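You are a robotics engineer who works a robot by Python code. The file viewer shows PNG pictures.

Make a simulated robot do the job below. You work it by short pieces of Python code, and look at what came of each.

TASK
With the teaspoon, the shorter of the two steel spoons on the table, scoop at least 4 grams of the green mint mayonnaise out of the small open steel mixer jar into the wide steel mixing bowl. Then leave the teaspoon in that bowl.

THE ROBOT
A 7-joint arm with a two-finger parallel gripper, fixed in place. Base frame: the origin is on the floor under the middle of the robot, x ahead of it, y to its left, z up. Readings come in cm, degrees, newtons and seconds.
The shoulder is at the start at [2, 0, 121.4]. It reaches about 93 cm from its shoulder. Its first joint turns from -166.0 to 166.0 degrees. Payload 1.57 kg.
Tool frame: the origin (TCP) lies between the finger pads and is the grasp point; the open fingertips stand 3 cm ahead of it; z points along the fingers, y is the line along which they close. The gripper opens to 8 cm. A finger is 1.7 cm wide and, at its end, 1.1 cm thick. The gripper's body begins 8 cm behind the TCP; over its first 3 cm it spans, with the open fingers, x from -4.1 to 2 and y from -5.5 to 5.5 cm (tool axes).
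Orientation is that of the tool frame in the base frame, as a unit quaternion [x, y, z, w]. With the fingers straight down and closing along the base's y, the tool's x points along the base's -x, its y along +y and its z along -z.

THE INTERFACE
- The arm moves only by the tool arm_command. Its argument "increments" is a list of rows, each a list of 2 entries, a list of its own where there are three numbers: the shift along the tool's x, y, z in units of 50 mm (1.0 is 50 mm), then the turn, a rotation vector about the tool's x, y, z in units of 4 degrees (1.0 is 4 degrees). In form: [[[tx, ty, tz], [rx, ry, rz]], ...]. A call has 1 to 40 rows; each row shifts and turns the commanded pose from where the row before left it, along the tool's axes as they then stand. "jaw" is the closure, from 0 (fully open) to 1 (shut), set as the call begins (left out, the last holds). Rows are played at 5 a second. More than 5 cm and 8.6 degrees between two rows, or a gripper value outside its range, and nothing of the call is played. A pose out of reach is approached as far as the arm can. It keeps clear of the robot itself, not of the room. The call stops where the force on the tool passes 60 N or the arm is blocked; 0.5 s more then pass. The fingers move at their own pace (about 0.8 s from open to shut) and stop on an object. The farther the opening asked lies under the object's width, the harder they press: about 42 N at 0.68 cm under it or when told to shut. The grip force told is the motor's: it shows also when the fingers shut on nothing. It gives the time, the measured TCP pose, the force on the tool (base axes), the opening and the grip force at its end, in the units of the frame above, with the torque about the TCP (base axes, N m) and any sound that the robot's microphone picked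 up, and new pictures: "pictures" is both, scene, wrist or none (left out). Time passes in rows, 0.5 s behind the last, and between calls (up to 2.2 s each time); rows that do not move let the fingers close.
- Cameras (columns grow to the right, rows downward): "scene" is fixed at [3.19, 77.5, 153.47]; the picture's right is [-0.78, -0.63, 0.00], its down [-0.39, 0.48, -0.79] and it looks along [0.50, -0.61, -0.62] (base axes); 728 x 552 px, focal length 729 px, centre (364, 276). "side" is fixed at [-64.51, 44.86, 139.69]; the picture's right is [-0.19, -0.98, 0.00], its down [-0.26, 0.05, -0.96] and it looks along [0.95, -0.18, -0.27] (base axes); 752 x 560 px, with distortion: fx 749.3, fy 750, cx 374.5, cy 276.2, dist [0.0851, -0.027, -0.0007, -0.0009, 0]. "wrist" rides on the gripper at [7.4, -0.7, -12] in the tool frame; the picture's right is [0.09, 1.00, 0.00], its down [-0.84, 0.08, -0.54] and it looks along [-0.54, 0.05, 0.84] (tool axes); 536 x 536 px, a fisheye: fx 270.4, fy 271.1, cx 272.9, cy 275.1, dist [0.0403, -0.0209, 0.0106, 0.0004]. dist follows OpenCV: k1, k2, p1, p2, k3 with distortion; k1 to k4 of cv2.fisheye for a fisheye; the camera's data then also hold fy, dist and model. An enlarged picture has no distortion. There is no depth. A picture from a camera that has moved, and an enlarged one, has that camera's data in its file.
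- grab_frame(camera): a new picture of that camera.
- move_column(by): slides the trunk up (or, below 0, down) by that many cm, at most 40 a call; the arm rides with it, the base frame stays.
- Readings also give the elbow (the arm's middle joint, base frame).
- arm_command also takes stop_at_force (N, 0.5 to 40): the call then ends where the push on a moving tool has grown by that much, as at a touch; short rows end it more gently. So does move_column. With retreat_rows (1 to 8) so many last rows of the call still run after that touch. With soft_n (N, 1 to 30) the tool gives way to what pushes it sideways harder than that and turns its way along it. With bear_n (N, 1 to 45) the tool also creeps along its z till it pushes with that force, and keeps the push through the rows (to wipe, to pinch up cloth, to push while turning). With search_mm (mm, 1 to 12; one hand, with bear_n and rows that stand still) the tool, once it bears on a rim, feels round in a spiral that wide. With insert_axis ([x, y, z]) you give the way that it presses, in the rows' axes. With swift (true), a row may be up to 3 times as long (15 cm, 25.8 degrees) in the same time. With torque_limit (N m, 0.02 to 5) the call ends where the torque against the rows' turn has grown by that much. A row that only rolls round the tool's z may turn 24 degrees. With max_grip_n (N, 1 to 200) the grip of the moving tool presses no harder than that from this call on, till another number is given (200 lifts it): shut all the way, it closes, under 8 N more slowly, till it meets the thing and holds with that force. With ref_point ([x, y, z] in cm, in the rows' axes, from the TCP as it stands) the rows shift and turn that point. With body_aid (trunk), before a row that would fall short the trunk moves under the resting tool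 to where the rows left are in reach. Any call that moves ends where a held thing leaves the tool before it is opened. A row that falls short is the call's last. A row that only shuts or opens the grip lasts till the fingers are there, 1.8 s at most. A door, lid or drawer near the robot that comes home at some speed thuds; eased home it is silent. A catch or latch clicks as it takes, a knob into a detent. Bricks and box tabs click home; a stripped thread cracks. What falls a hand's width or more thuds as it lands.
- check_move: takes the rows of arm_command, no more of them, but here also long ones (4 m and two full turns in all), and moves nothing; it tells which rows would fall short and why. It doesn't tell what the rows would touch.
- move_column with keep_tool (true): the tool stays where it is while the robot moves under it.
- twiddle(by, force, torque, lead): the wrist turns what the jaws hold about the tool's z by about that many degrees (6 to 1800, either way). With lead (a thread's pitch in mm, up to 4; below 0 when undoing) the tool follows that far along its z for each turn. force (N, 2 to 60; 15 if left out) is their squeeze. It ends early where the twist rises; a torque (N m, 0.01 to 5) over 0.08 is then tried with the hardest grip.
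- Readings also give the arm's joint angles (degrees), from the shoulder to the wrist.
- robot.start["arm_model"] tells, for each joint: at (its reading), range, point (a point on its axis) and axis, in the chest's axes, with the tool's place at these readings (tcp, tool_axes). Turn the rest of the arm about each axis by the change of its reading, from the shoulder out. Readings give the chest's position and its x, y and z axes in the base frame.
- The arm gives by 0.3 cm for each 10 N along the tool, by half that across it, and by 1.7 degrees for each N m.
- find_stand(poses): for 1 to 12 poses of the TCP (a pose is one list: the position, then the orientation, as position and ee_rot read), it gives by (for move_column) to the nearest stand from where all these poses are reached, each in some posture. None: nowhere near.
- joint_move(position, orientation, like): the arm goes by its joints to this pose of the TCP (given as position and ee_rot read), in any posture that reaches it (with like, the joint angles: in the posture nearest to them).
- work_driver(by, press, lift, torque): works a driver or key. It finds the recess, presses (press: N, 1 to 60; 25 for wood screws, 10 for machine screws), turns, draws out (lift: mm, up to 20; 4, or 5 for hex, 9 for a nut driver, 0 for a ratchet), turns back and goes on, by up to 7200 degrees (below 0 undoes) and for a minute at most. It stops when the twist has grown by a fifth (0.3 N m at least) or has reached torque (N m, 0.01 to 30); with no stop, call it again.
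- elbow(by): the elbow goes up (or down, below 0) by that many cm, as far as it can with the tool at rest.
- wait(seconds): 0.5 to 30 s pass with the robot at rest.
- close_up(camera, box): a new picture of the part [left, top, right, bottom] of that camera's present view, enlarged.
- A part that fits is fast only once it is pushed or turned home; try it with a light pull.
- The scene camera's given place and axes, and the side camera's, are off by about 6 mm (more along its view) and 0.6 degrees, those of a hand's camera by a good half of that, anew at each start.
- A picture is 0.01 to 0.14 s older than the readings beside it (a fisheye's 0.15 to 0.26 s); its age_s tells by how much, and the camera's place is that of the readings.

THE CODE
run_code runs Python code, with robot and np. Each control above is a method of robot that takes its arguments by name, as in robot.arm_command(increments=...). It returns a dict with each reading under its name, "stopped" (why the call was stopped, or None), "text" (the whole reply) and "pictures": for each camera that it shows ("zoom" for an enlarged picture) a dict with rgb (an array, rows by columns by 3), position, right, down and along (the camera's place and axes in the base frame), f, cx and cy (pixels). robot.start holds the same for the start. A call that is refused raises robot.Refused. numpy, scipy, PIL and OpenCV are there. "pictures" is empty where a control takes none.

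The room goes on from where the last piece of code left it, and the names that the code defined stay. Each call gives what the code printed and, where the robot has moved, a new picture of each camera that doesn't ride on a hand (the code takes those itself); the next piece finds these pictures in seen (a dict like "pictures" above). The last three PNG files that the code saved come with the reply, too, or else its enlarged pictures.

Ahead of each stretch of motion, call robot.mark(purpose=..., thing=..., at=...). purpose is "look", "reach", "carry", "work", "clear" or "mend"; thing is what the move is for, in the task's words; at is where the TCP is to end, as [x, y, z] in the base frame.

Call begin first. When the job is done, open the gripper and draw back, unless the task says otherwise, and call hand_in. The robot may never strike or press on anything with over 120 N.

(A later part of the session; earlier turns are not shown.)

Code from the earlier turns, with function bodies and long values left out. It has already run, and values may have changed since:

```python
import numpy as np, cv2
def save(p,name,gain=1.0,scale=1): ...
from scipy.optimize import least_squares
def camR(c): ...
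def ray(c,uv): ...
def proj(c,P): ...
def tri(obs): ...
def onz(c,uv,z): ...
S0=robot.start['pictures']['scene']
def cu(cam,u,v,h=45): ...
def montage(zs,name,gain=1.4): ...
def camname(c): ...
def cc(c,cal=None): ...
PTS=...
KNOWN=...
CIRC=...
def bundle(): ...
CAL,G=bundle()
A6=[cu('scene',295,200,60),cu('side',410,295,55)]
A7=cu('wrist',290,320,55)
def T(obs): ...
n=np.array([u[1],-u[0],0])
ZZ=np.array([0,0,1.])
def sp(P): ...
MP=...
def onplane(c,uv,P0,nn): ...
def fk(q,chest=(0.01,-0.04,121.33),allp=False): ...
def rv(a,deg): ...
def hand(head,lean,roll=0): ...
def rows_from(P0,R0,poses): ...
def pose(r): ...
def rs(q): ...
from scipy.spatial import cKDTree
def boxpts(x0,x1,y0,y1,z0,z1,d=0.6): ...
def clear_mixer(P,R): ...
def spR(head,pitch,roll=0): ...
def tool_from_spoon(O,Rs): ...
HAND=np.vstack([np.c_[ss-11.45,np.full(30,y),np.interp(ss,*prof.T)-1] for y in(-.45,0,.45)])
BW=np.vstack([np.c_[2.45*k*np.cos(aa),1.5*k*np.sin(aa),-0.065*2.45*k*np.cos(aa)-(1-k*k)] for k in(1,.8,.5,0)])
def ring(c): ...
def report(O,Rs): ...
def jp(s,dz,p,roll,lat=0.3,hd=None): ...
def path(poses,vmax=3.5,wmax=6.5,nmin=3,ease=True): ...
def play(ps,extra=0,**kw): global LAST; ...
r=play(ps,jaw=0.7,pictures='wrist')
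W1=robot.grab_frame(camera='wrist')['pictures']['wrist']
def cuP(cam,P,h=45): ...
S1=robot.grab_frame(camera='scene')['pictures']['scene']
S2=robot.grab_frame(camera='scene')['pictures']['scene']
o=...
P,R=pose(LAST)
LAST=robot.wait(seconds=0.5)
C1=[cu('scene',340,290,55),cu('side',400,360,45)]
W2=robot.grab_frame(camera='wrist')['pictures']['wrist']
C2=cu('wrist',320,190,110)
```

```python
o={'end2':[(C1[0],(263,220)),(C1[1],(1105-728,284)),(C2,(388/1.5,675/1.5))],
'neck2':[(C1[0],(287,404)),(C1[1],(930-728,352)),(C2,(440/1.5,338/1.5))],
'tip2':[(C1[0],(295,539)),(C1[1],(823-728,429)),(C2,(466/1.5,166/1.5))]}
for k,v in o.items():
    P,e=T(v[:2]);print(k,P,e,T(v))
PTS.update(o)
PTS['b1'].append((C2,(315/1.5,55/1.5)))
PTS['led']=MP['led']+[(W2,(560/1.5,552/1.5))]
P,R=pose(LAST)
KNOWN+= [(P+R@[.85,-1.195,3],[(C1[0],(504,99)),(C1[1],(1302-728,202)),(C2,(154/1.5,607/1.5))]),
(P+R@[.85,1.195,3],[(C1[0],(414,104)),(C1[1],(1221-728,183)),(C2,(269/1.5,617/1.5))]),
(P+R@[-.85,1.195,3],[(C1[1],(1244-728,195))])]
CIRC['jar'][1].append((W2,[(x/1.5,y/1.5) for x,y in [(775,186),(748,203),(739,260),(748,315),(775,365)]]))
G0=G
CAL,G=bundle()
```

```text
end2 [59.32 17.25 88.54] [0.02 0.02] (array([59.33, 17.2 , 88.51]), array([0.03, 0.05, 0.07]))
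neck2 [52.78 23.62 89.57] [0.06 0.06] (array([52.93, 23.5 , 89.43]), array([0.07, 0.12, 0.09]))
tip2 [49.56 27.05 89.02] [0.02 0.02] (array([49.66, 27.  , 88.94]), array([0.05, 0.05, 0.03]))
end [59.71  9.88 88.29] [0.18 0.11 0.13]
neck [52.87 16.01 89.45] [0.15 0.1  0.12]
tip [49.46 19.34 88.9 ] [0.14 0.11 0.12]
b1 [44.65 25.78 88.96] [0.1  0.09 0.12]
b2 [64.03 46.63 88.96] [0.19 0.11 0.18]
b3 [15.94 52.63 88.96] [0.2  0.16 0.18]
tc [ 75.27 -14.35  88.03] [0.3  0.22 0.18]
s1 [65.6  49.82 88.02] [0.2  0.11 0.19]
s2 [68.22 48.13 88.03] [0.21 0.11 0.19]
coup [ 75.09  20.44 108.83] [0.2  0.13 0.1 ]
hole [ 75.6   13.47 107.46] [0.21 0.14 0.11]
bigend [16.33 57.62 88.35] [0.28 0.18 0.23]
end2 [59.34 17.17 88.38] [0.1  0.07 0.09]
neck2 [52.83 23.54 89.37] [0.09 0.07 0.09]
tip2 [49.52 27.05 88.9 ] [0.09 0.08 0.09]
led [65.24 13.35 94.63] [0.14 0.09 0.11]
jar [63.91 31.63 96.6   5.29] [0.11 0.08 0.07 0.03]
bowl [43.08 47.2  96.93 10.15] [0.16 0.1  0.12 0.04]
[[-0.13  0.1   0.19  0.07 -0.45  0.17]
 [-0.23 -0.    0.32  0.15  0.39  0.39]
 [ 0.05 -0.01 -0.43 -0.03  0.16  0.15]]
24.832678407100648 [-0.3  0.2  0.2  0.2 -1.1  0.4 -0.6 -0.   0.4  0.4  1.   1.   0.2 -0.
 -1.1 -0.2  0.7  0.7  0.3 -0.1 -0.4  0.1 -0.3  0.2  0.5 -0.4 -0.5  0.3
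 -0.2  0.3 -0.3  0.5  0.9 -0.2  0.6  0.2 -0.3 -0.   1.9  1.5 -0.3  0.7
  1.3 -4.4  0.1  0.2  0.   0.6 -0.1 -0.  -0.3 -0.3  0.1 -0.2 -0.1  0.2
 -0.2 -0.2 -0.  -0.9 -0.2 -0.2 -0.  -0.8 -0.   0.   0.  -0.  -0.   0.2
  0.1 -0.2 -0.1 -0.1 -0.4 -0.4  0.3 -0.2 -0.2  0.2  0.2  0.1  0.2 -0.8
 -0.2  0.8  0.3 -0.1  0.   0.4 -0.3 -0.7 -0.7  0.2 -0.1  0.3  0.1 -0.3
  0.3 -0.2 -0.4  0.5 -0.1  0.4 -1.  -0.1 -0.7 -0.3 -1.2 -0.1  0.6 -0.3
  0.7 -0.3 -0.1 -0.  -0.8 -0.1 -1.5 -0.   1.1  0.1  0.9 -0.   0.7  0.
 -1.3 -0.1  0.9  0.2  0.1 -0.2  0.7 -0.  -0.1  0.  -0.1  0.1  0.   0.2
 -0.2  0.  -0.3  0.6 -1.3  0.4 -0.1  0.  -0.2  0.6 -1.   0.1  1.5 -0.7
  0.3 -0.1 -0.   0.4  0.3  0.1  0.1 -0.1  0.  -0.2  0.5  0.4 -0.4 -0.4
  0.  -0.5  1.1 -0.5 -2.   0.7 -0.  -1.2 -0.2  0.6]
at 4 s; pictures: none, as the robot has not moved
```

```python
jar=G['jar'];bowl=G['bowl'];TABLE=88.1;MAYO=jar[2]-2.09
JT=cKDTree(ring(jar));BT=cKDTree(ring(bowl))
mix=least_squares(rs,[73.5,18,104,7]).x
M={k:T(v)[0] for k,v in MP.items()}
M['top']=T([(A6[0],(261,69)),(A6[1],(1016-728,91)),(A7,(489/1.5,650/1.5))])[0]
print(mix,M)
OB=[]
for z in np.arange(89,108.6,.5):
    r_=mix[3]+(mix[2]-z)*0.125
    for a in np.radians(np.arange(0,360,4)): OB.append([mix[0]+r_*np.cos(a),mix[1]+r_*np.sin(a),z])
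for z in np.arange(0,12,.5):
    for t in np.linspace(0,1,15):
        for t2 in np.linspace(0,1,9): OB.append(M['panTL']+t*(M['panTR']-M['panTL'])+t2*(M['top']-M['panTL'])-z*ZZ)
for t in np.linspace(0,1,8):
    for t2 in np.linspace(0,2,5): OB.append(M['knobtop']+t*(M['knobbot']-M['knobtop'])+t2*n)
OB=np.array(OB);OBT=cKDTree(OB)
E=G['end2'];u=G['tip2']-E;u[2]=0;u/=np.linalg.norm(u);n=np.array([u[1],-u[0],0]);hd0=np.degrees(np.arctan2(u[1],u[0]));print(hd0)
for sg in (4.6,5.2):
  for al in (15,18,20,22,25):
    R=hand(hd0,al);t_=E+sg*u;t_[2]=TABLE+0.85*np.sin(np.radians(al))+.05
    print(sg,al,round(clear_mixer(t_-3*R[:,2],R),2),end=' | ')
  print()
def sp(P): d=P-E;return np.array([d@u,d@n,P[2]-TABLE])
for uv in [(1097,288),(1075,303),(1050,316),(1020,325),(990,333),(960,342),(940,348)]: print(sp(onplane(C1[1],(uv[0]-728,uv[1]),E,n)))
for a,b,z in [((374,660),(407,663),.25),((389,560),(419,563),.35),((402,500),(427,503),.6),((413,450),(433,452),.85),((398,280),(504,255),.95)]:
    print(sp(onz(cc(C2),np.array(a)/1.5,z+TABLE)),sp(onz(cc(C2),np.array(b)/1.5,z+TABLE)))
save(cu('side',450,270,45),'a.png',1.3)
```

```text
[ 74.99  17.59 104.42   7.79] {'knobtop': array([65.8 , 10.25, 98.43]), 'knobbot': array([65.7 , 10.24, 94.87]), 'panTL': array([ 64.68,  14.24, 102.08]), 'panTR': array([ 69.65,   9.15, 102.18]), 'led': array([65.28, 13.33, 94.6 ]), 'top': array([ 67.26,  17.06, 105.57])}
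134.83911235373597
4.6 15 2.12 | 4.6 18 1.45 | 4.6 20 1.0 | 4.6 22 0.38 | 4.6 25 0.14 | 
5.2 15 2.49 | 5.2 18 1.77 | 5.2 20 1.31 | 5.2 22 0.93 | 5.2 25 0.25 | 
[ 0.4 -0.   0.3]
[1.57 0.   0.22]
[2.88 0.   0.26]
[ 4.43 -0.    0.51]
[ 5.94 -0.    0.78]
[ 7.43 -0.    1.02]
[ 8.41 -0.    1.18]
[ 0.39 -0.48  0.25] [0.43 0.49 0.25]
[ 3.24 -0.47  0.35] [3.28 0.41 0.35]
[ 4.89 -0.4   0.6 ] [4.91 0.32 0.6 ]
[ 6.2  -0.35  0.85] [6.23 0.21 0.85]
[10.58 -1.42  0.95] [11.72  1.41  0.95]
at 4 s; pictures: a.png
```

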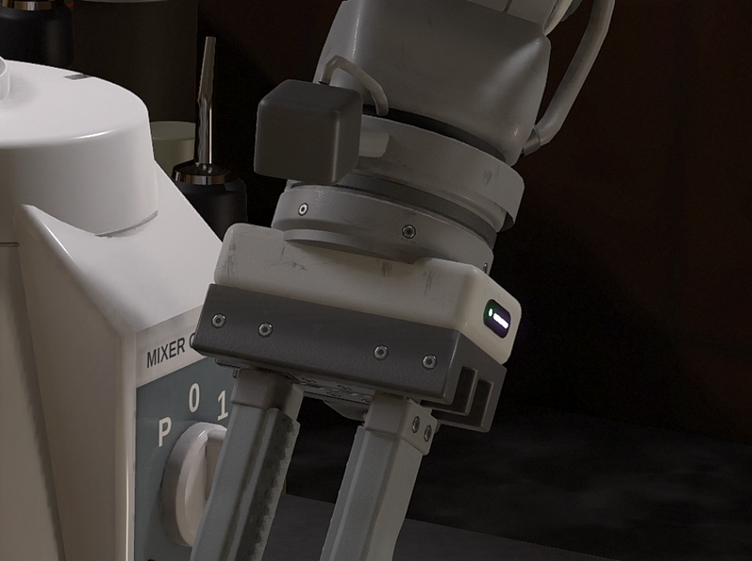

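```python
AL=22;SG=4.8
Rg=hand(hd0,AL);tipc=E+SG*u-0.03*n;tipc[2]=TABLE+0.85*np.sin(np.radians(AL))+.04;Pg=tipc-3*Rg[:,2]
P,R=pose(LAST)
ps=path([(P,R),(Pg+3.0*ZZ-1.8*n+0.1*u,hand(hd0+.5,AL+1.5,.5)),(Pg+1.7*ZZ+0.1*u,Rg),(Pg+0.6*ZZ,Rg)],vmax=1.4,wmax=4)
print(len(ps),[round(float(clear_mixer(*p)),1) for p in ps],[sp(p+3*R[:,2]) for p,R in ps])
assert min(clear_mixer(*p) for p in ps)>0.6
robot.mark(purpose='reach',thing='teaspoon',at=[float(x) for x in Pg])
r=play(ps)
B1=[cuP('scene',tipc+1.5*u),cuP('side',tipc+1.5*u,35)];B2=cuP('wrist',tipc+1.5*u,110)
montage(B1,'a.png');save(B2,'b.png',1.4,1.5)
```

```text
9 [2.0, 2.5, 1.7, 1.0, 1.2, 1.5, 1.3, 1.0, 0.8] [array([ 0.37, -5.3 ,  4.12]), array([ 1.58, -4.67,  4.06]), array([ 2.78, -3.86,  3.94]), array([ 3.75, -3.05,  3.77]), array([ 4.53, -2.29,  3.56]), array([ 5.1 , -1.49,  3.25]), array([ 4.95, -0.18,  2.37]), array([ 4.84, -0.  ,  1.38]), array([ 4.8 , -0.03,  0.96])]
t: 5.7
position: [56.78, 19.78, 91.85]
ee_rot: [0.374, 0.908, 0.072, -0.175]
force: [0.3, -0.7, 0.0]
wrist_torque: [-0.03, 0.01, 0.02]
gripper_width: 2.39
grip_force: 0.0
joint angles: [-13.4, 66.6, -0.9, 64.5, 21.6, 62.7, 45.4]
elbow: [35.29, 7.93, 132.43]
joints allow a turn about the tool's z of: [140.0, -250.0]
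trunk travel left (down, up): [-39.4, 8.6]
chest position: [0.01, -0.04, 121.33]
chest axes: [[1.0, 0.0, 0.0], [0.0, 1.0, 0.0], [0.0, 0.0, 1.0]]
err [0.06 0.02 0.01] [-0.14 -0.13  0.39]
a.png offsets [   0  728 1480]
at 6 s; pictures: scene, side, a.png, b.png
```

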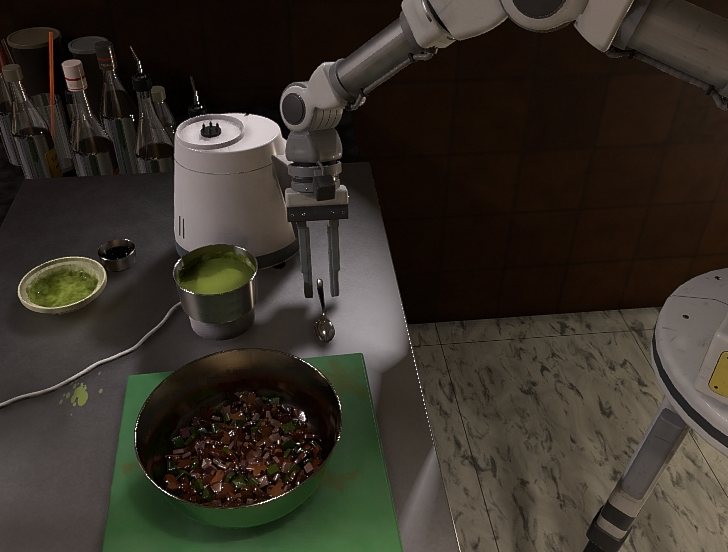

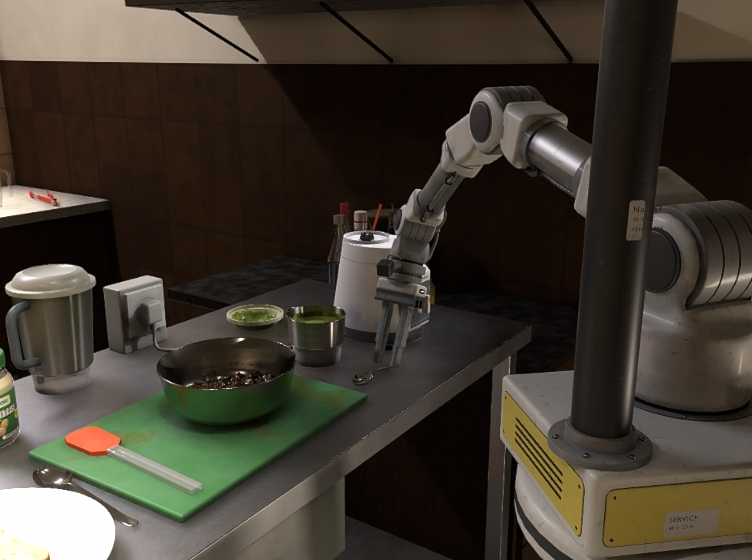

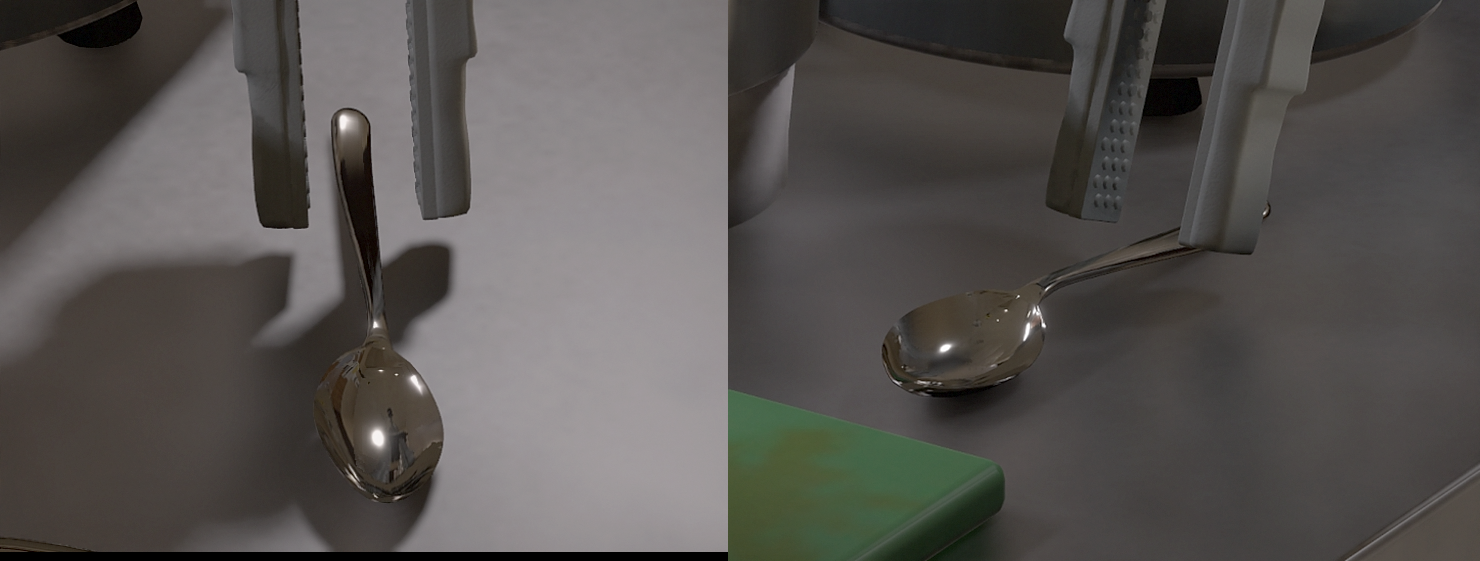

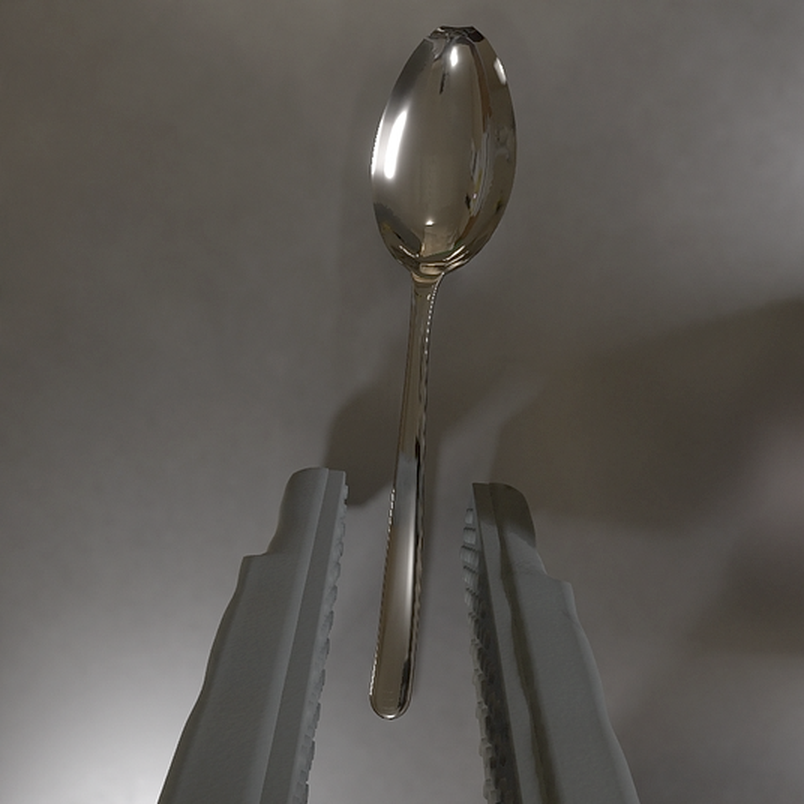

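```python
fa=T([(B1[0],(308,228)),(B1[1],(1083-728,219)),(B2,(472/1.5,482/1.5))]);fb=T([(B1[0],(423,219)),(B1[1],(1179-728,243)),(B2,(345/1.5,471/1.5))])
P,R=pose(LAST)
print(sp(fa[0]),sp(fb[0]),fa[1],'model',sp(P+R@[.85,0,3]))
print('tip',sp(T([(B1[0],(388,500)),(B1[1],(897-728,385)),(B2,(456/1.5,27/1.5))])[0]),'end',sp(T([(B1[0],(348,109)),(B2,(389/1.5,719/1.5))])[0]))
ps=[(P+(Pg-0.08*ZZ-P)*k/6,R) for k in range(1,7)]
r=play(ps,stop_at_force=2.5)
B1=[cuP('scene',tipc+1.5*u),cuP('side',tipc+1.5*u,35)]
montage(B1,'a.png')
```

```text
[5.59 1.21 1.37] [ 5.58 -1.33  1.4 ] [0.02 0.13 0.14] model [5.55 0.01 1.28]
tip [13.95  0.06  0.78] end [0.31 0.09 0.53]
t: 7.3
position: [56.78, 19.83, 91.12]
ee_rot: [0.374, 0.908, 0.072, -0.175]
force: [-0.4, 0.5, -0.6]
wrist_torque: [0.02, -0.01, 0.04]
gripper_width: 2.39
grip_force: 0.0
joint angles: [-13.4, 67.4, -0.8, 64.2, 21.7, 62.2, 45.3]
elbow: [35.54, 7.91, 131.85]
joints allow a turn about the tool's z of: [140.0, -250.0]
trunk travel left (down, up): [-39.4, 8.6]
chest position: [0.01, -0.04, 121.33]
chest axes: [[1.0, 0.0, 0.0], [0.0, 1.0, 0.0], [0.0, 0.0, 1.0]]
err [ 0.06  0.07 -0.04] [0. 0. 0.]
a.png offsets [   0  728 1480]
at 7 s; pictures: scene, side, a.png
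```

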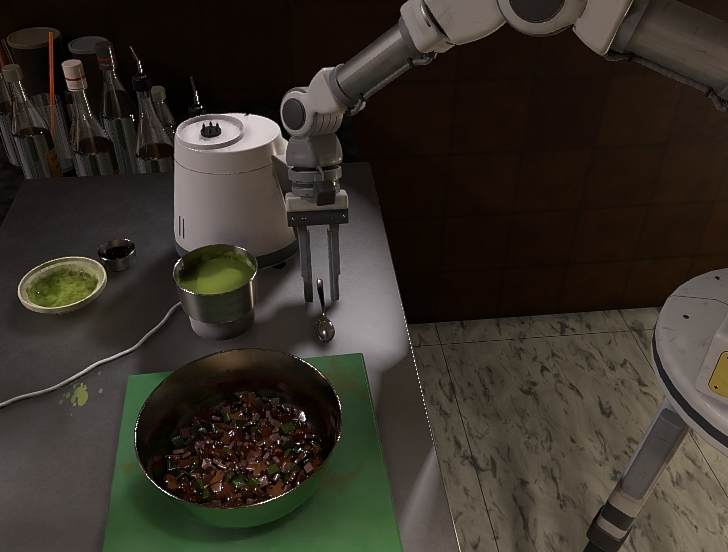

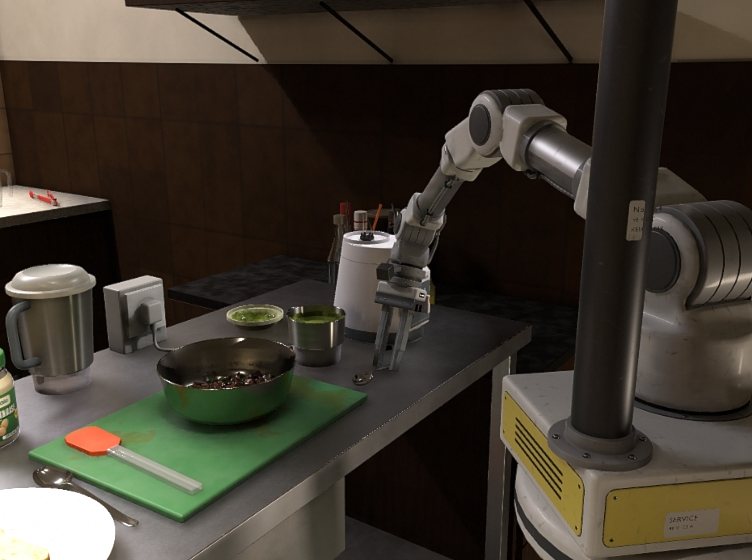

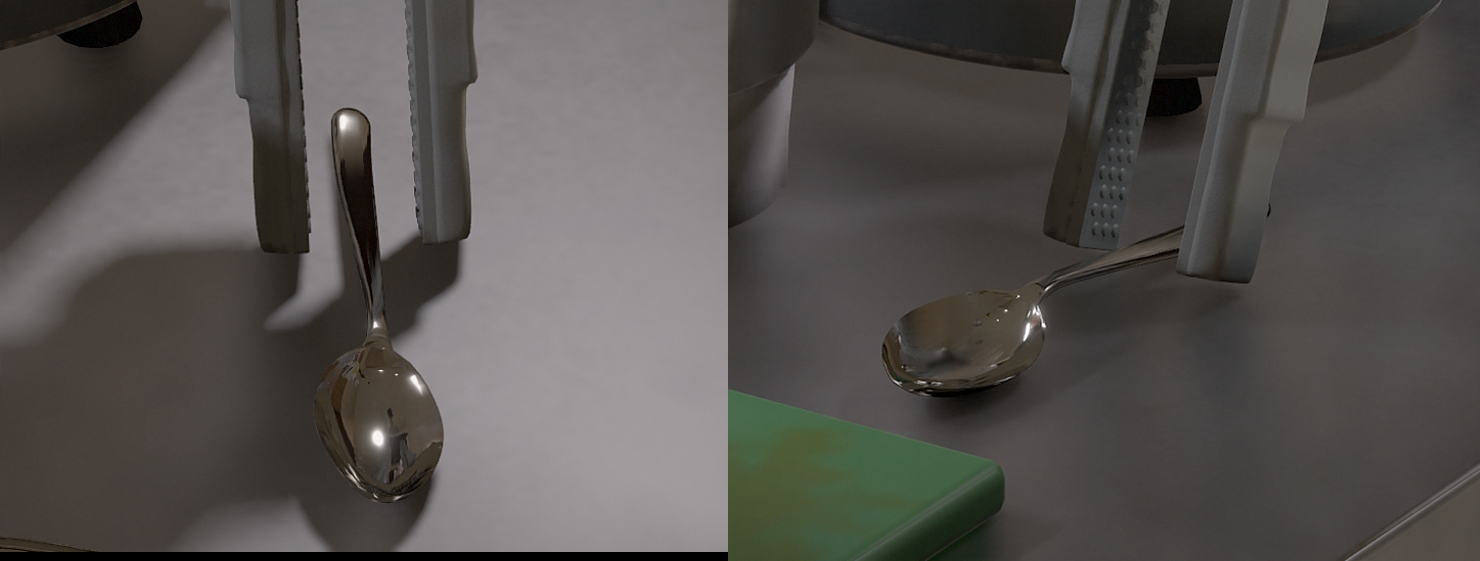

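```python
r=play([],extra=2,jaw=1.0,max_grip_n=28)
B1=[cuP('scene',tipc+1.5*u),cuP('side',tipc+1.5*u,35)];B2=cuP('wrist',tipc+1.5*u,110)
montage(B1,'a.png');save(B2,'b.png',1.4,1.5)
```

```text
t: 8.7
position: [56.78, 19.83, 91.12]
ee_rot: [0.374, 0.908, 0.073, -0.175]
force: [0.2, 0.6, 0.1]
mean force: [0.01, 0.02, -0.01]
wrist_torque: [0.0, 0.0, -0.01]
gripper_width: 0.57
grip_force: 32.1
joint angles: [-13.4, 67.4, -0.8, 64.2, 21.7, 62.2, 45.2]
elbow: [35.54, 7.91, 131.85]
joints allow a turn about the tool's z of: [140.0, -250.0]
trunk travel left (down, up): [-39.4, 8.6]
chest position: [0.01, -0.04, 121.33]
chest axes: [[1.0, 0.0, 0.0], [0.0, 1.0, 0.0], [0.0, 0.0, 1.0]]
a.png offsets [   0  728 1480]
at 9 s; pictures: scene, side, a.png, b.png
```

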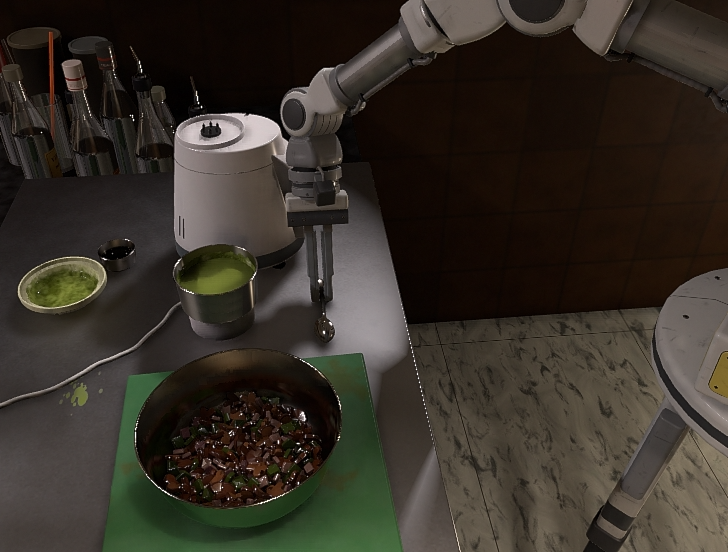

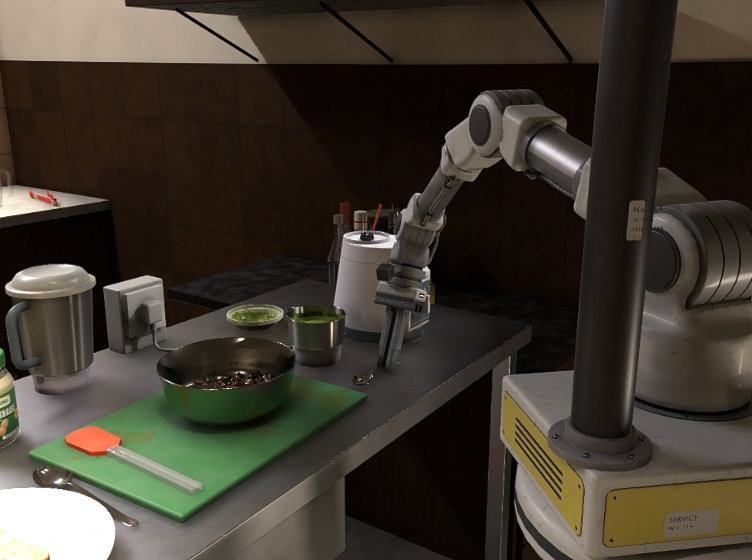

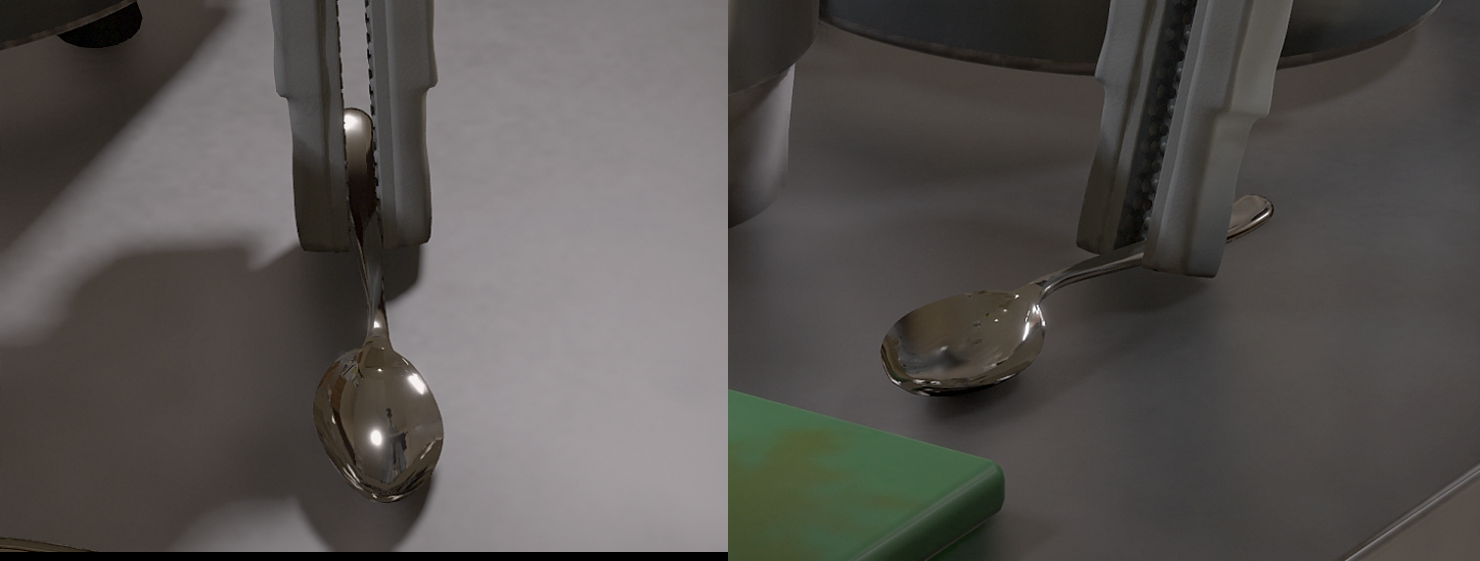

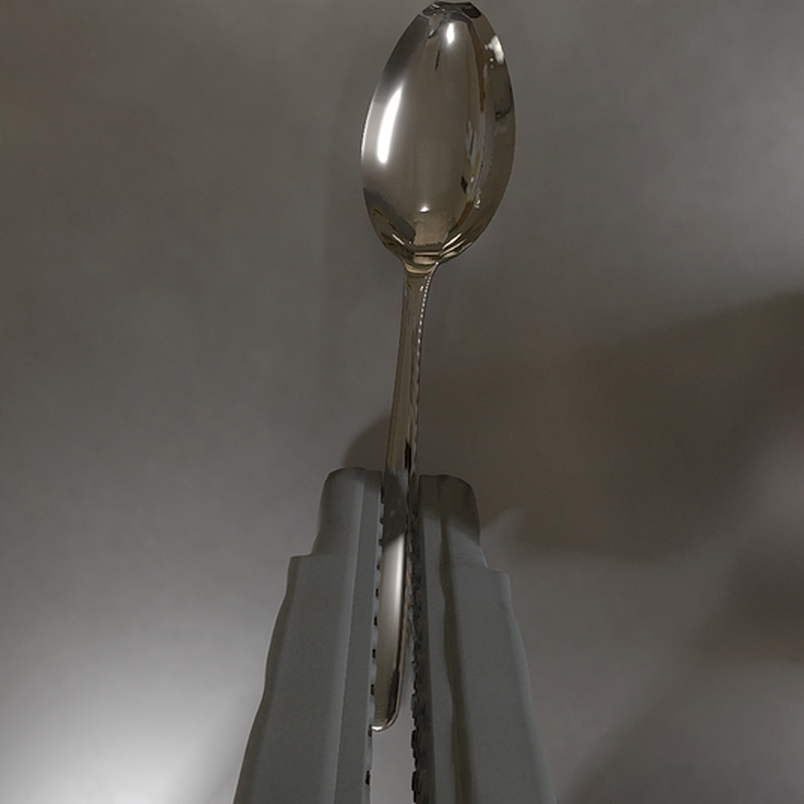

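```python
REF=cu('wrist',285,190,100)
P,R=pose(LAST);PG,RG=P,R
SO=E+11.45*u+0.03*n;SO[2]=TABLE+0.97;SR=spR(hd0-0.5,0)
s_in_t=R.T@(SO-P);R_st=R.T@SR
def jq(s,dz,p,roll,hd,lat=0.0):
    h=rv(ZZ,hd)[:,0];l=rv(ZZ,hd)[:,1]
    return np.array([jar[0],jar[1],MAYO+dz])+s*h+lat*l,spR(hd,p,roll)
K=[jq(-1.0,5.5,42,10,108),jq(-.6,2.2,47,13,108),jq(0.1,-.5,48,13,108),jq(1.1,-2.1,46,13,106),jq(2.1,-2.1,40,11,102),jq(2.3,-.8,31,7,97),jq(2.2,.7,20,3,92),jq(2.1,2.6,8,1,90),jq(2,4.8,-4,0,90,0.5)]
for k in K: print(report(*k))
def spoon_from_tool(P,R): return P+R@s_in_t,R@R_st
APP=[(SO,SR),(SO+3*ZZ+0.8*u,spR(hd0-2,3)),(np.array([54.5,28,98.5]),spR(122,20,4)),(np.array([60,30,101.3]),spR(113,34,8)),K[0]]
psA=path([tool_from_spoon(*k) for k in APP],vmax=2.6,wmax=6)
for p in psA:
    O,Rs=spoon_from_tool(*p);print(O,report(O,Rs),round(JT.query(BW@Rs.T+O)[0].min(),1))
print(robot.check_move(increments=rows_from(P,R,psA+[tool_from_spoon(*k) for k in K[1:]]))['text'])
```

```text
reach 65.7 mixer 3.2 handle-rim 5.49 fing-rim 6.77 fing-mayo 8.82 bowl r 2.74 top 7.24 low 3.76
reach 64.7 mixer 3.7 handle-rim 3.28 fing-rim 3.70 fing-mayo 5.79 bowl r 2.25 top 4.08 low 0.32
reach 65.0 mixer 4.0 handle-rim 1.62 fing-rim 1.21 fing-mayo 3.16 bowl r 1.80 top 1.40 low -2.40
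reach 65.3 mixer 4.6 handle-rim 0.69 fing-rim 0.12 fing-mayo 1.42 bowl r 2.75 top -0.25 low -3.95
reach 66.0 mixer 5.0 handle-rim 0.47 fing-rim 0.60 fing-mayo 1.02 bowl r 3.89 top -0.42 low -3.78
reach 66.6 mixer 4.3 handle-rim 0.56 fing-rim 0.37 fing-mayo 1.67 bowl r 4.32 top 0.59 low -2.22
reach 66.4 mixer 1.9 handle-rim 0.55 fing-rim 0.13 fing-mayo 2.19 bowl r 4.45 top 1.69 low -0.50
reach 65.1 mixer 0.4 handle-rim 0.88 fing-rim 0.52 fing-mayo 2.57 bowl r 4.50 top 3.10 low 1.61
reach 63.6 mixer 0.2 handle-rim 1.50 fing-rim 1.14 fing-mayo 3.23 bowl r 4.48 top 4.81 low 3.80
[51.12 25.38 89.55] reach 62.7 mixer 1.0 handle-rim 10.50 fing-rim 7.33 fing-mayo -5.97 bowl r 15.87 top -4.79 low -5.96 10.1
[50.76 25.63 90.93] reach 61.8 mixer 2.1 handle-rim 9.71 fing-rim 7.18 fing-mayo -4.42 bowl r 16.10 top -3.35 low -4.58 9.4
[50.89 26.11 92.97] reach 60.8 mixer 3.2 handle-rim 8.35 fing-rim 6.73 fing-mayo -2.02 bowl r 15.79 top -1.19 low -2.54 8.0
[51.73 26.71 95.02] reach 59.8 mixer 4.3 handle-rim 6.89 fing-rim 5.92 fing-mayo 0.61 bowl r 14.75 top 1.05 low -0.50 6.4
[53.   27.34 96.89] reach 59.1 mixer 5.0 handle-rim 5.74 fing-rim 5.16 fing-mayo 3.16 bowl r 13.28 top 3.14 low 1.27 4.9
[54.4  27.96 98.41] reach 58.9 mixer 5.7 handle-rim 5.08 fing-rim 5.31 fing-mayo 5.32 bowl r 11.71 top 4.87 low 2.71 3.9
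[55.93 28.62 99.76] reach 59.4 mixer 7.0 handle-rim 5.08 fing-rim 6.08 fing-mayo 7.16 bowl r 10.02 top 6.41 low 4.00 3.4
[ 57.8   29.35 100.97] reach 60.4 mixer 6.4 handle-rim 5.70 fing-rim 7.20 fing-mayo 8.76 bowl r 8.01 top 7.78 low 5.09 3.3
[ 59.85  29.96 101.33] reach 61.9 mixer 5.4 handle-rim 6.01 fing-rim 7.78 fing-mayo 9.50 bowl r 5.90 top 8.30 low 5.34 3.3
[ 62.06  30.39 100.84] reach 63.7 mixer 4.3 handle-rim 5.87 fing-rim 7.43 fing-mayo 9.37 bowl r 3.85 top 7.95 low 4.71 3.6
[ 63.67  30.61 100.27] reach 65.2 mixer 3.4 handle-rim 5.66 fing-rim 6.98 fing-mayo 9.01 bowl r 2.85 top 7.47 low 4.05 4.4
[ 64.22  30.68 100.01] reach 65.7 mixer 3.2 handle-rim 5.49 fing-rim 6.77 fing-mayo 8.82 bowl r 2.74 top 7.24 low 3.76 4.5
every row is in reach
at 9 s; pictures: scene, side, 076_zoom.png
```

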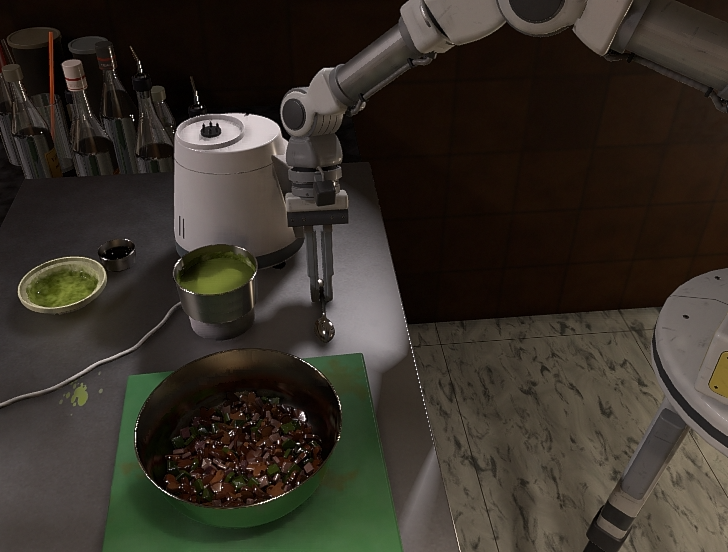

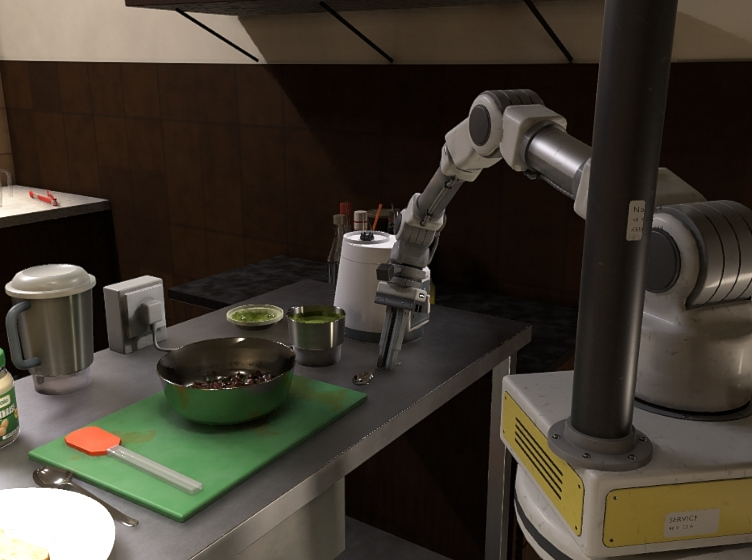

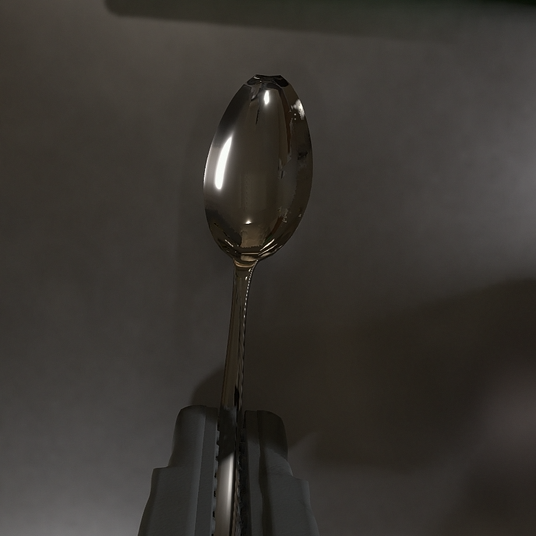

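```python
FING=boxpts(-.85,.85,-1.38,1.38,-8,3,0.2)
FT=FING[FING[:,2]>1]
def metrics(O,Rs):
    P,R=tool_from_spoon(O,Rs);X=np.vstack([HAND@Rs.T+O,FT@R.T+P]);B=BW@Rs.T+O
    rr=np.linalg.norm(X[:,:2]-jar[:2],axis=1)-jar[3];zz=X[:,2]-jar[2]
    d=np.hypot(rr,zz);d=np.where((rr>0)&(zz<0),-d,d)
    return d.min(),np.linalg.norm(B[:,:2]-jar[:2],axis=1).max(),B[:,2].min()-MAYO,np.linalg.norm(P-22.5*R[:,2]-[2,0,121.4])
for hd in (88,):
  for p in (45,40,36,32,28,24,20,15,10,5,0,-4):
    for roll in np.arange(0,25,1.):
        if metrics(*jq(2.3,0,p,roll,hd))[3]<68.0: break
    best=None
    for lat in (-.6,-.3,0,.3):
        s=3.2
        while metrics(*jq(s,0,p,roll,hd,lat))[1]>4.42+max(0,(30-p))*.012: s-=.05
        dz=6
        while metrics(*jq(s,dz-.05,p,roll,hd,lat))[0]>0.45 and dz>-4: dz-=.05
        if best is None or dz<best[1]: best=(s,dz,lat)
    print(hd,p,roll,np.array(best),report(*jq(best[0],best[1],p,roll,hd,best[2])))
```

```text
88 45 14.0 [ 2.6  -3.35 -0.6 ] reach 68.7 mixer 5.9 handle-rim 0.46 fing-rim 1.75 fing-mayo 0.08 bowl r 4.40 top -1.53 low -5.17
88 40 11.0 [ 2.5  -2.45 -0.6 ] reach 68.3 mixer 5.3 handle-rim 0.46 fing-rim 1.28 fing-mayo 0.69 bowl r 4.41 top -0.77 low -4.13
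88 36 8.0 [ 2.5 -1.8 -0.3] reach 68.1 mixer 5.2 handle-rim 0.46 fing-rim 0.98 fing-mayo 1.10 bowl r 4.42 top -0.25 low -3.35
88 32 5.0 [ 2.4  -1.15 -0.3 ] reach 68.3 mixer 4.3 handle-rim 0.46 fing-rim 0.61 fing-mayo 1.48 bowl r 4.41 top 0.28 low -2.60
88 28 3.0 [ 2.3  -0.15 -0.3 ] reach 68.1 mixer 3.2 handle-rim 0.83 fing-rim 0.47 fing-mayo 2.17 bowl r 4.40 top 1.14 low -1.50
88 24 1.0 [ 2.3   0.45 -0.3 ] reach 68.1 mixer 2.2 handle-rim 0.87 fing-rim 0.45 fing-mayo 2.43 bowl r 4.48 top 1.59 low -0.81
88 20 0.0 [ 2.25  1.   -0.6 ] reach 67.9 mixer 1.3 handle-rim 0.86 fing-rim 0.46 fing-mayo 2.55 bowl r 4.54 top 1.99 low -0.20
88 15 0.0 [ 2.2   1.65 -0.6 ] reach 67.0 mixer 0.6 handle-rim 0.84 fing-rim 0.47 fing-mayo 2.56 bowl r 4.56 top 2.44 low 0.53
88 10 0.0 [ 2.2  2.3 -0.6] reach 66.1 mixer 0.2 handle-rim 0.85 fing-rim 0.47 fing-mayo 2.55 bowl r 4.62 top 2.88 low 1.27
88 5 0.0 [ 2.25  2.95 -0.6 ] reach 65.4 mixer 0.1 handle-rim 0.85 fing-rim 0.46 fing-mayo 2.55 bowl r 4.72 top 3.32 low 1.95
88 0 0.0 [ 2.25  3.6  -0.6 ] reach 64.7 mixer 0.2 handle-rim 0.81 fing-rim 0.46 fing-mayo 2.55 bowl r 4.74 top 3.76 low 2.60
88 -4 0.0 [2.35 4.1  0.  ] reach 63.7 mixer 0.2 handle-rim 0.74 fing-rim 0.46 fing-mayo 2.53 bowl r 4.81 top 4.11 low 3.10
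at 9 s; pictures: none, as the robot has not moved
```

```python
K=[jq(-1.8,3.6,44,10,98),jq(-1.4,1.9,45,10,98),jq(-0.2,0.25,43,10,96),jq(1.35,-0.7,38,9,92,-.2),jq(2.4,-1.1,33,8,87,-.3),jq(2.38,-.05,28,6,82,-.3),jq(2.3,1.2,20,3,77,-.3),jq(2.3,2.8,9,1,72,-.1),jq(2.4,4.9,-4,0,70,.4)]
for k in K: print(report(*k))
APP=[(SO,SR),(SO+3*ZZ+0.7*u,spR(hd0-3,3)),(np.array([54.5,27.8,98.3]),spR(118,20,4)),(np.array([60.5,29.4,100.6]),spR(105,35,8)),K[0]]
psA=path([tool_from_spoon(*k) for k in APP],vmax=2.6,wmax=6)
cl=[(clear_mixer(*p),JT.query(BW@spoon_from_tool(*p)[1].T+spoon_from_tool(*p)[0])[0].min()) for p in psA];print(np.array(cl).T)
c=robot.check_move(increments=rows_from(P,R,psA+[tool_from_spoon(*k) for k in K[1:]]))['text'];print(c)
assert 'every row' in c and np.array(cl)[:,1].min()>1.5
robot.mark(purpose='carry',thing='teaspoon',at=[float(x) for x in psA[-1][0]])
r=play(psA)
def look(h=50):
    O,Rs=spoon_from_tool(*pose(LAST))
    B1=[cuP('scene',O,h),cuP('side',O,h*.8)];B2=cu('wrist',285,190,100)
    montage(B1,'a.png');montage([REF,B2,robot.grab_frame(camera='wrist')['pictures']['wrist']],'b.png');return B1,B2
B1,B2=look()
```

```text
reach 66.2 mixer 3.3 handle-rim 3.52 fing-rim 5.18 fing-mayo 7.10 bowl r 3.47 top 5.40 low 1.80
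reach 66.5 mixer 3.4 handle-rim 2.48 fing-rim 3.50 fing-mayo 5.47 bowl r 3.04 top 3.72 low 0.08
reach 66.7 mixer 4.0 handle-rim 1.69 fing-rim 1.58 fing-mayo 3.67 bowl r 1.95 top 2.02 low -1.52
reach 67.2 mixer 4.6 handle-rim 1.15 fing-rim 0.66 fing-mayo 2.34 bowl r 3.23 top 0.92 low -2.32
reach 67.3 mixer 5.1 handle-rim 0.60 fing-rim 0.68 fing-mayo 1.54 bowl r 4.40 top 0.36 low -2.57
reach 66.9 mixer 4.3 handle-rim 0.90 fing-rim 0.52 fing-mayo 2.19 bowl r 4.49 top 1.23 low -1.39
reach 65.7 mixer 3.3 handle-rim 1.05 fing-rim 0.62 fing-mayo 2.69 bowl r 4.56 top 2.19 low 0.00
reach 62.7 mixer 3.6 handle-rim 1.21 fing-rim 0.82 fing-mayo 2.90 bowl r 4.70 top 3.34 low 1.79
reach 59.1 mixer 4.3 handle-rim 1.50 fing-rim 1.24 fing-mayo 3.33 bowl r 4.87 top 4.91 low 3.90
[[ 0.94  1.85  2.74  4.02  4.96  5.49  6.26  7.15  6.47  5.6   4.73  3.91
   3.41  3.25]
 [10.16  9.52  8.41  6.97  5.57  4.45  3.63  2.95  2.56  2.64  2.83  3.09
   2.91  2.79]]
every row is in reach
t: 12.0
position: [63.62, 25.53, 104.72]
ee_rot: [0.651, 0.73, -0.066, 0.198]
force: [-0.6, 0.5, -0.2]
wrist_torque: [-0.02, -0.01, 0.01]
gripper_width: 0.57
grip_force: 31.6
joint angles: [-43.4, 65.6, -33.0, 50.3, 6.1, 67.5, 109.7]
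elbow: [27.81, 22.18, 133.62]
joints allow a turn about the tool's z of: [70.0, -300.0]
trunk travel left (down, up): [-39.4, 8.6]
chest position: [0.01, -0.03, 121.33]
chest axes: [[1.0, 0.0, -0.0001], [0.0, 1.0, 0.0], [0.0001, 0.0, 1.0]]
err [-0.04 -0.05 -0.17] [-0.09  0.16 -0.33]
a.png offsets [   0  728 1480]
b.png offsets [   0  536 1072 1608]
at 12 s; pictures: scene, side, a.png, b.png
```

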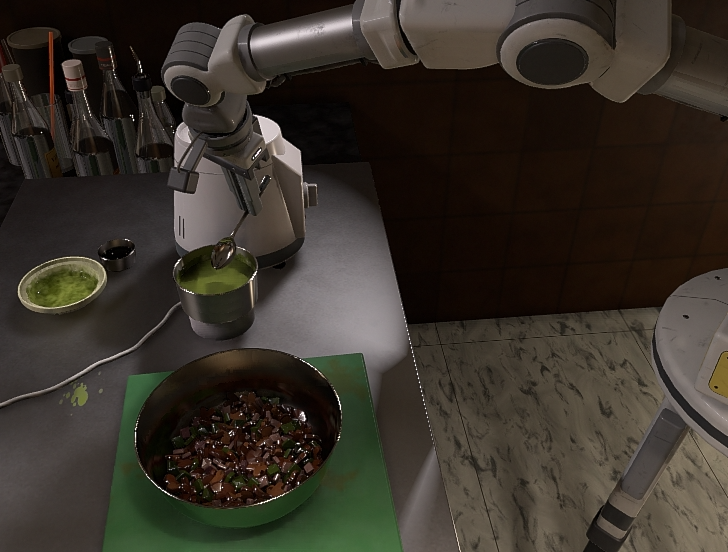

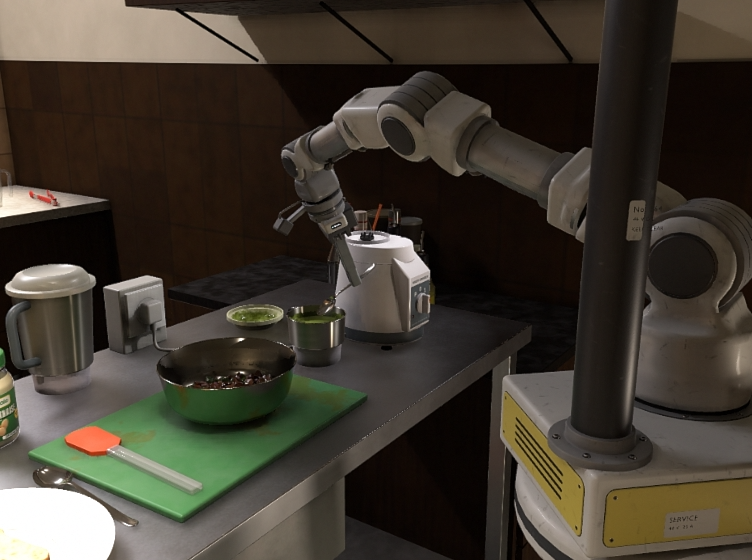

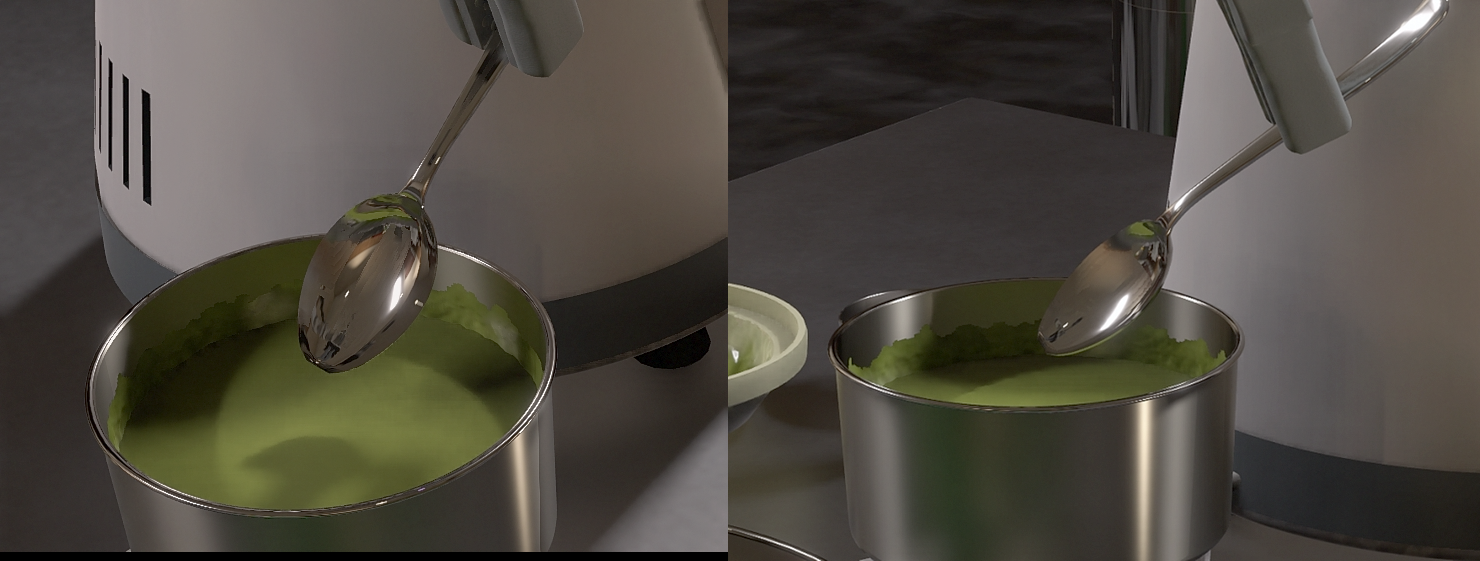

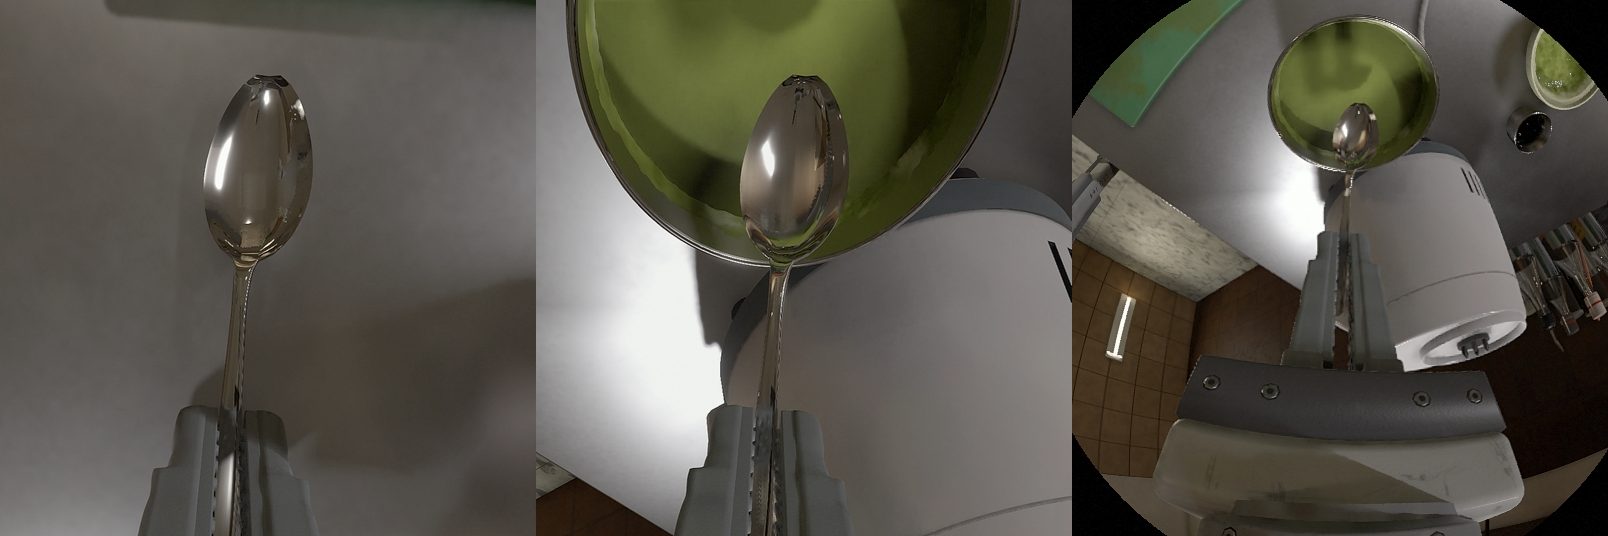

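```python
def overlay(cs,name,rings=None):
    P,R=pose(LAST);O,Rs=spoon_from_tool(P,R);out=[]
    for c in cs:
        im=c['rgb'].copy()
        for pts,col in ((ring(jar)[::4],(255,0,0)),(ring(bowl)[::4],(255,0,0)),(BW[:24]@Rs.T+O,(0,255,255)),(HAND[30:60:3]@Rs.T+O,(0,255,255)),(np.array([[x,y,3] for x in(-.85,.85) for y in(-1.38,1.38)])@R.T+P,(255,255,0))):
            ok=((pts-c['position'])@c['along'])>1
            if ok.any():
              for p in proj(cc(c),pts[ok]):
                if abs(p).max()<5000: cv2.circle(im,(int(round(p[0])),int(round(p[1]))),1,col,-1)
        out.append({'rgb':im})
    montage(out,name)
overlay(B1,'a.png');B3=cu('wrist',280,110,105);overlay([B2,B3],'b.png')
O,Rs=spoon_from_tool(*pose(LAST))
print(T([(B1[0],(318,366)),(B1[1],(1043-728,345)),(B2,(801-536,75))]),O+Rs@BW[0])
```

```text
a.png offsets [   0  728 1480]
b.png offsets [   0  536 1072]
(array([64.27, 31.49, 96.36]), array([0.03, 0.06, 0.08])) [64.22 31.46 96.14]
at 12 s; pictures: a.png, b.png
```

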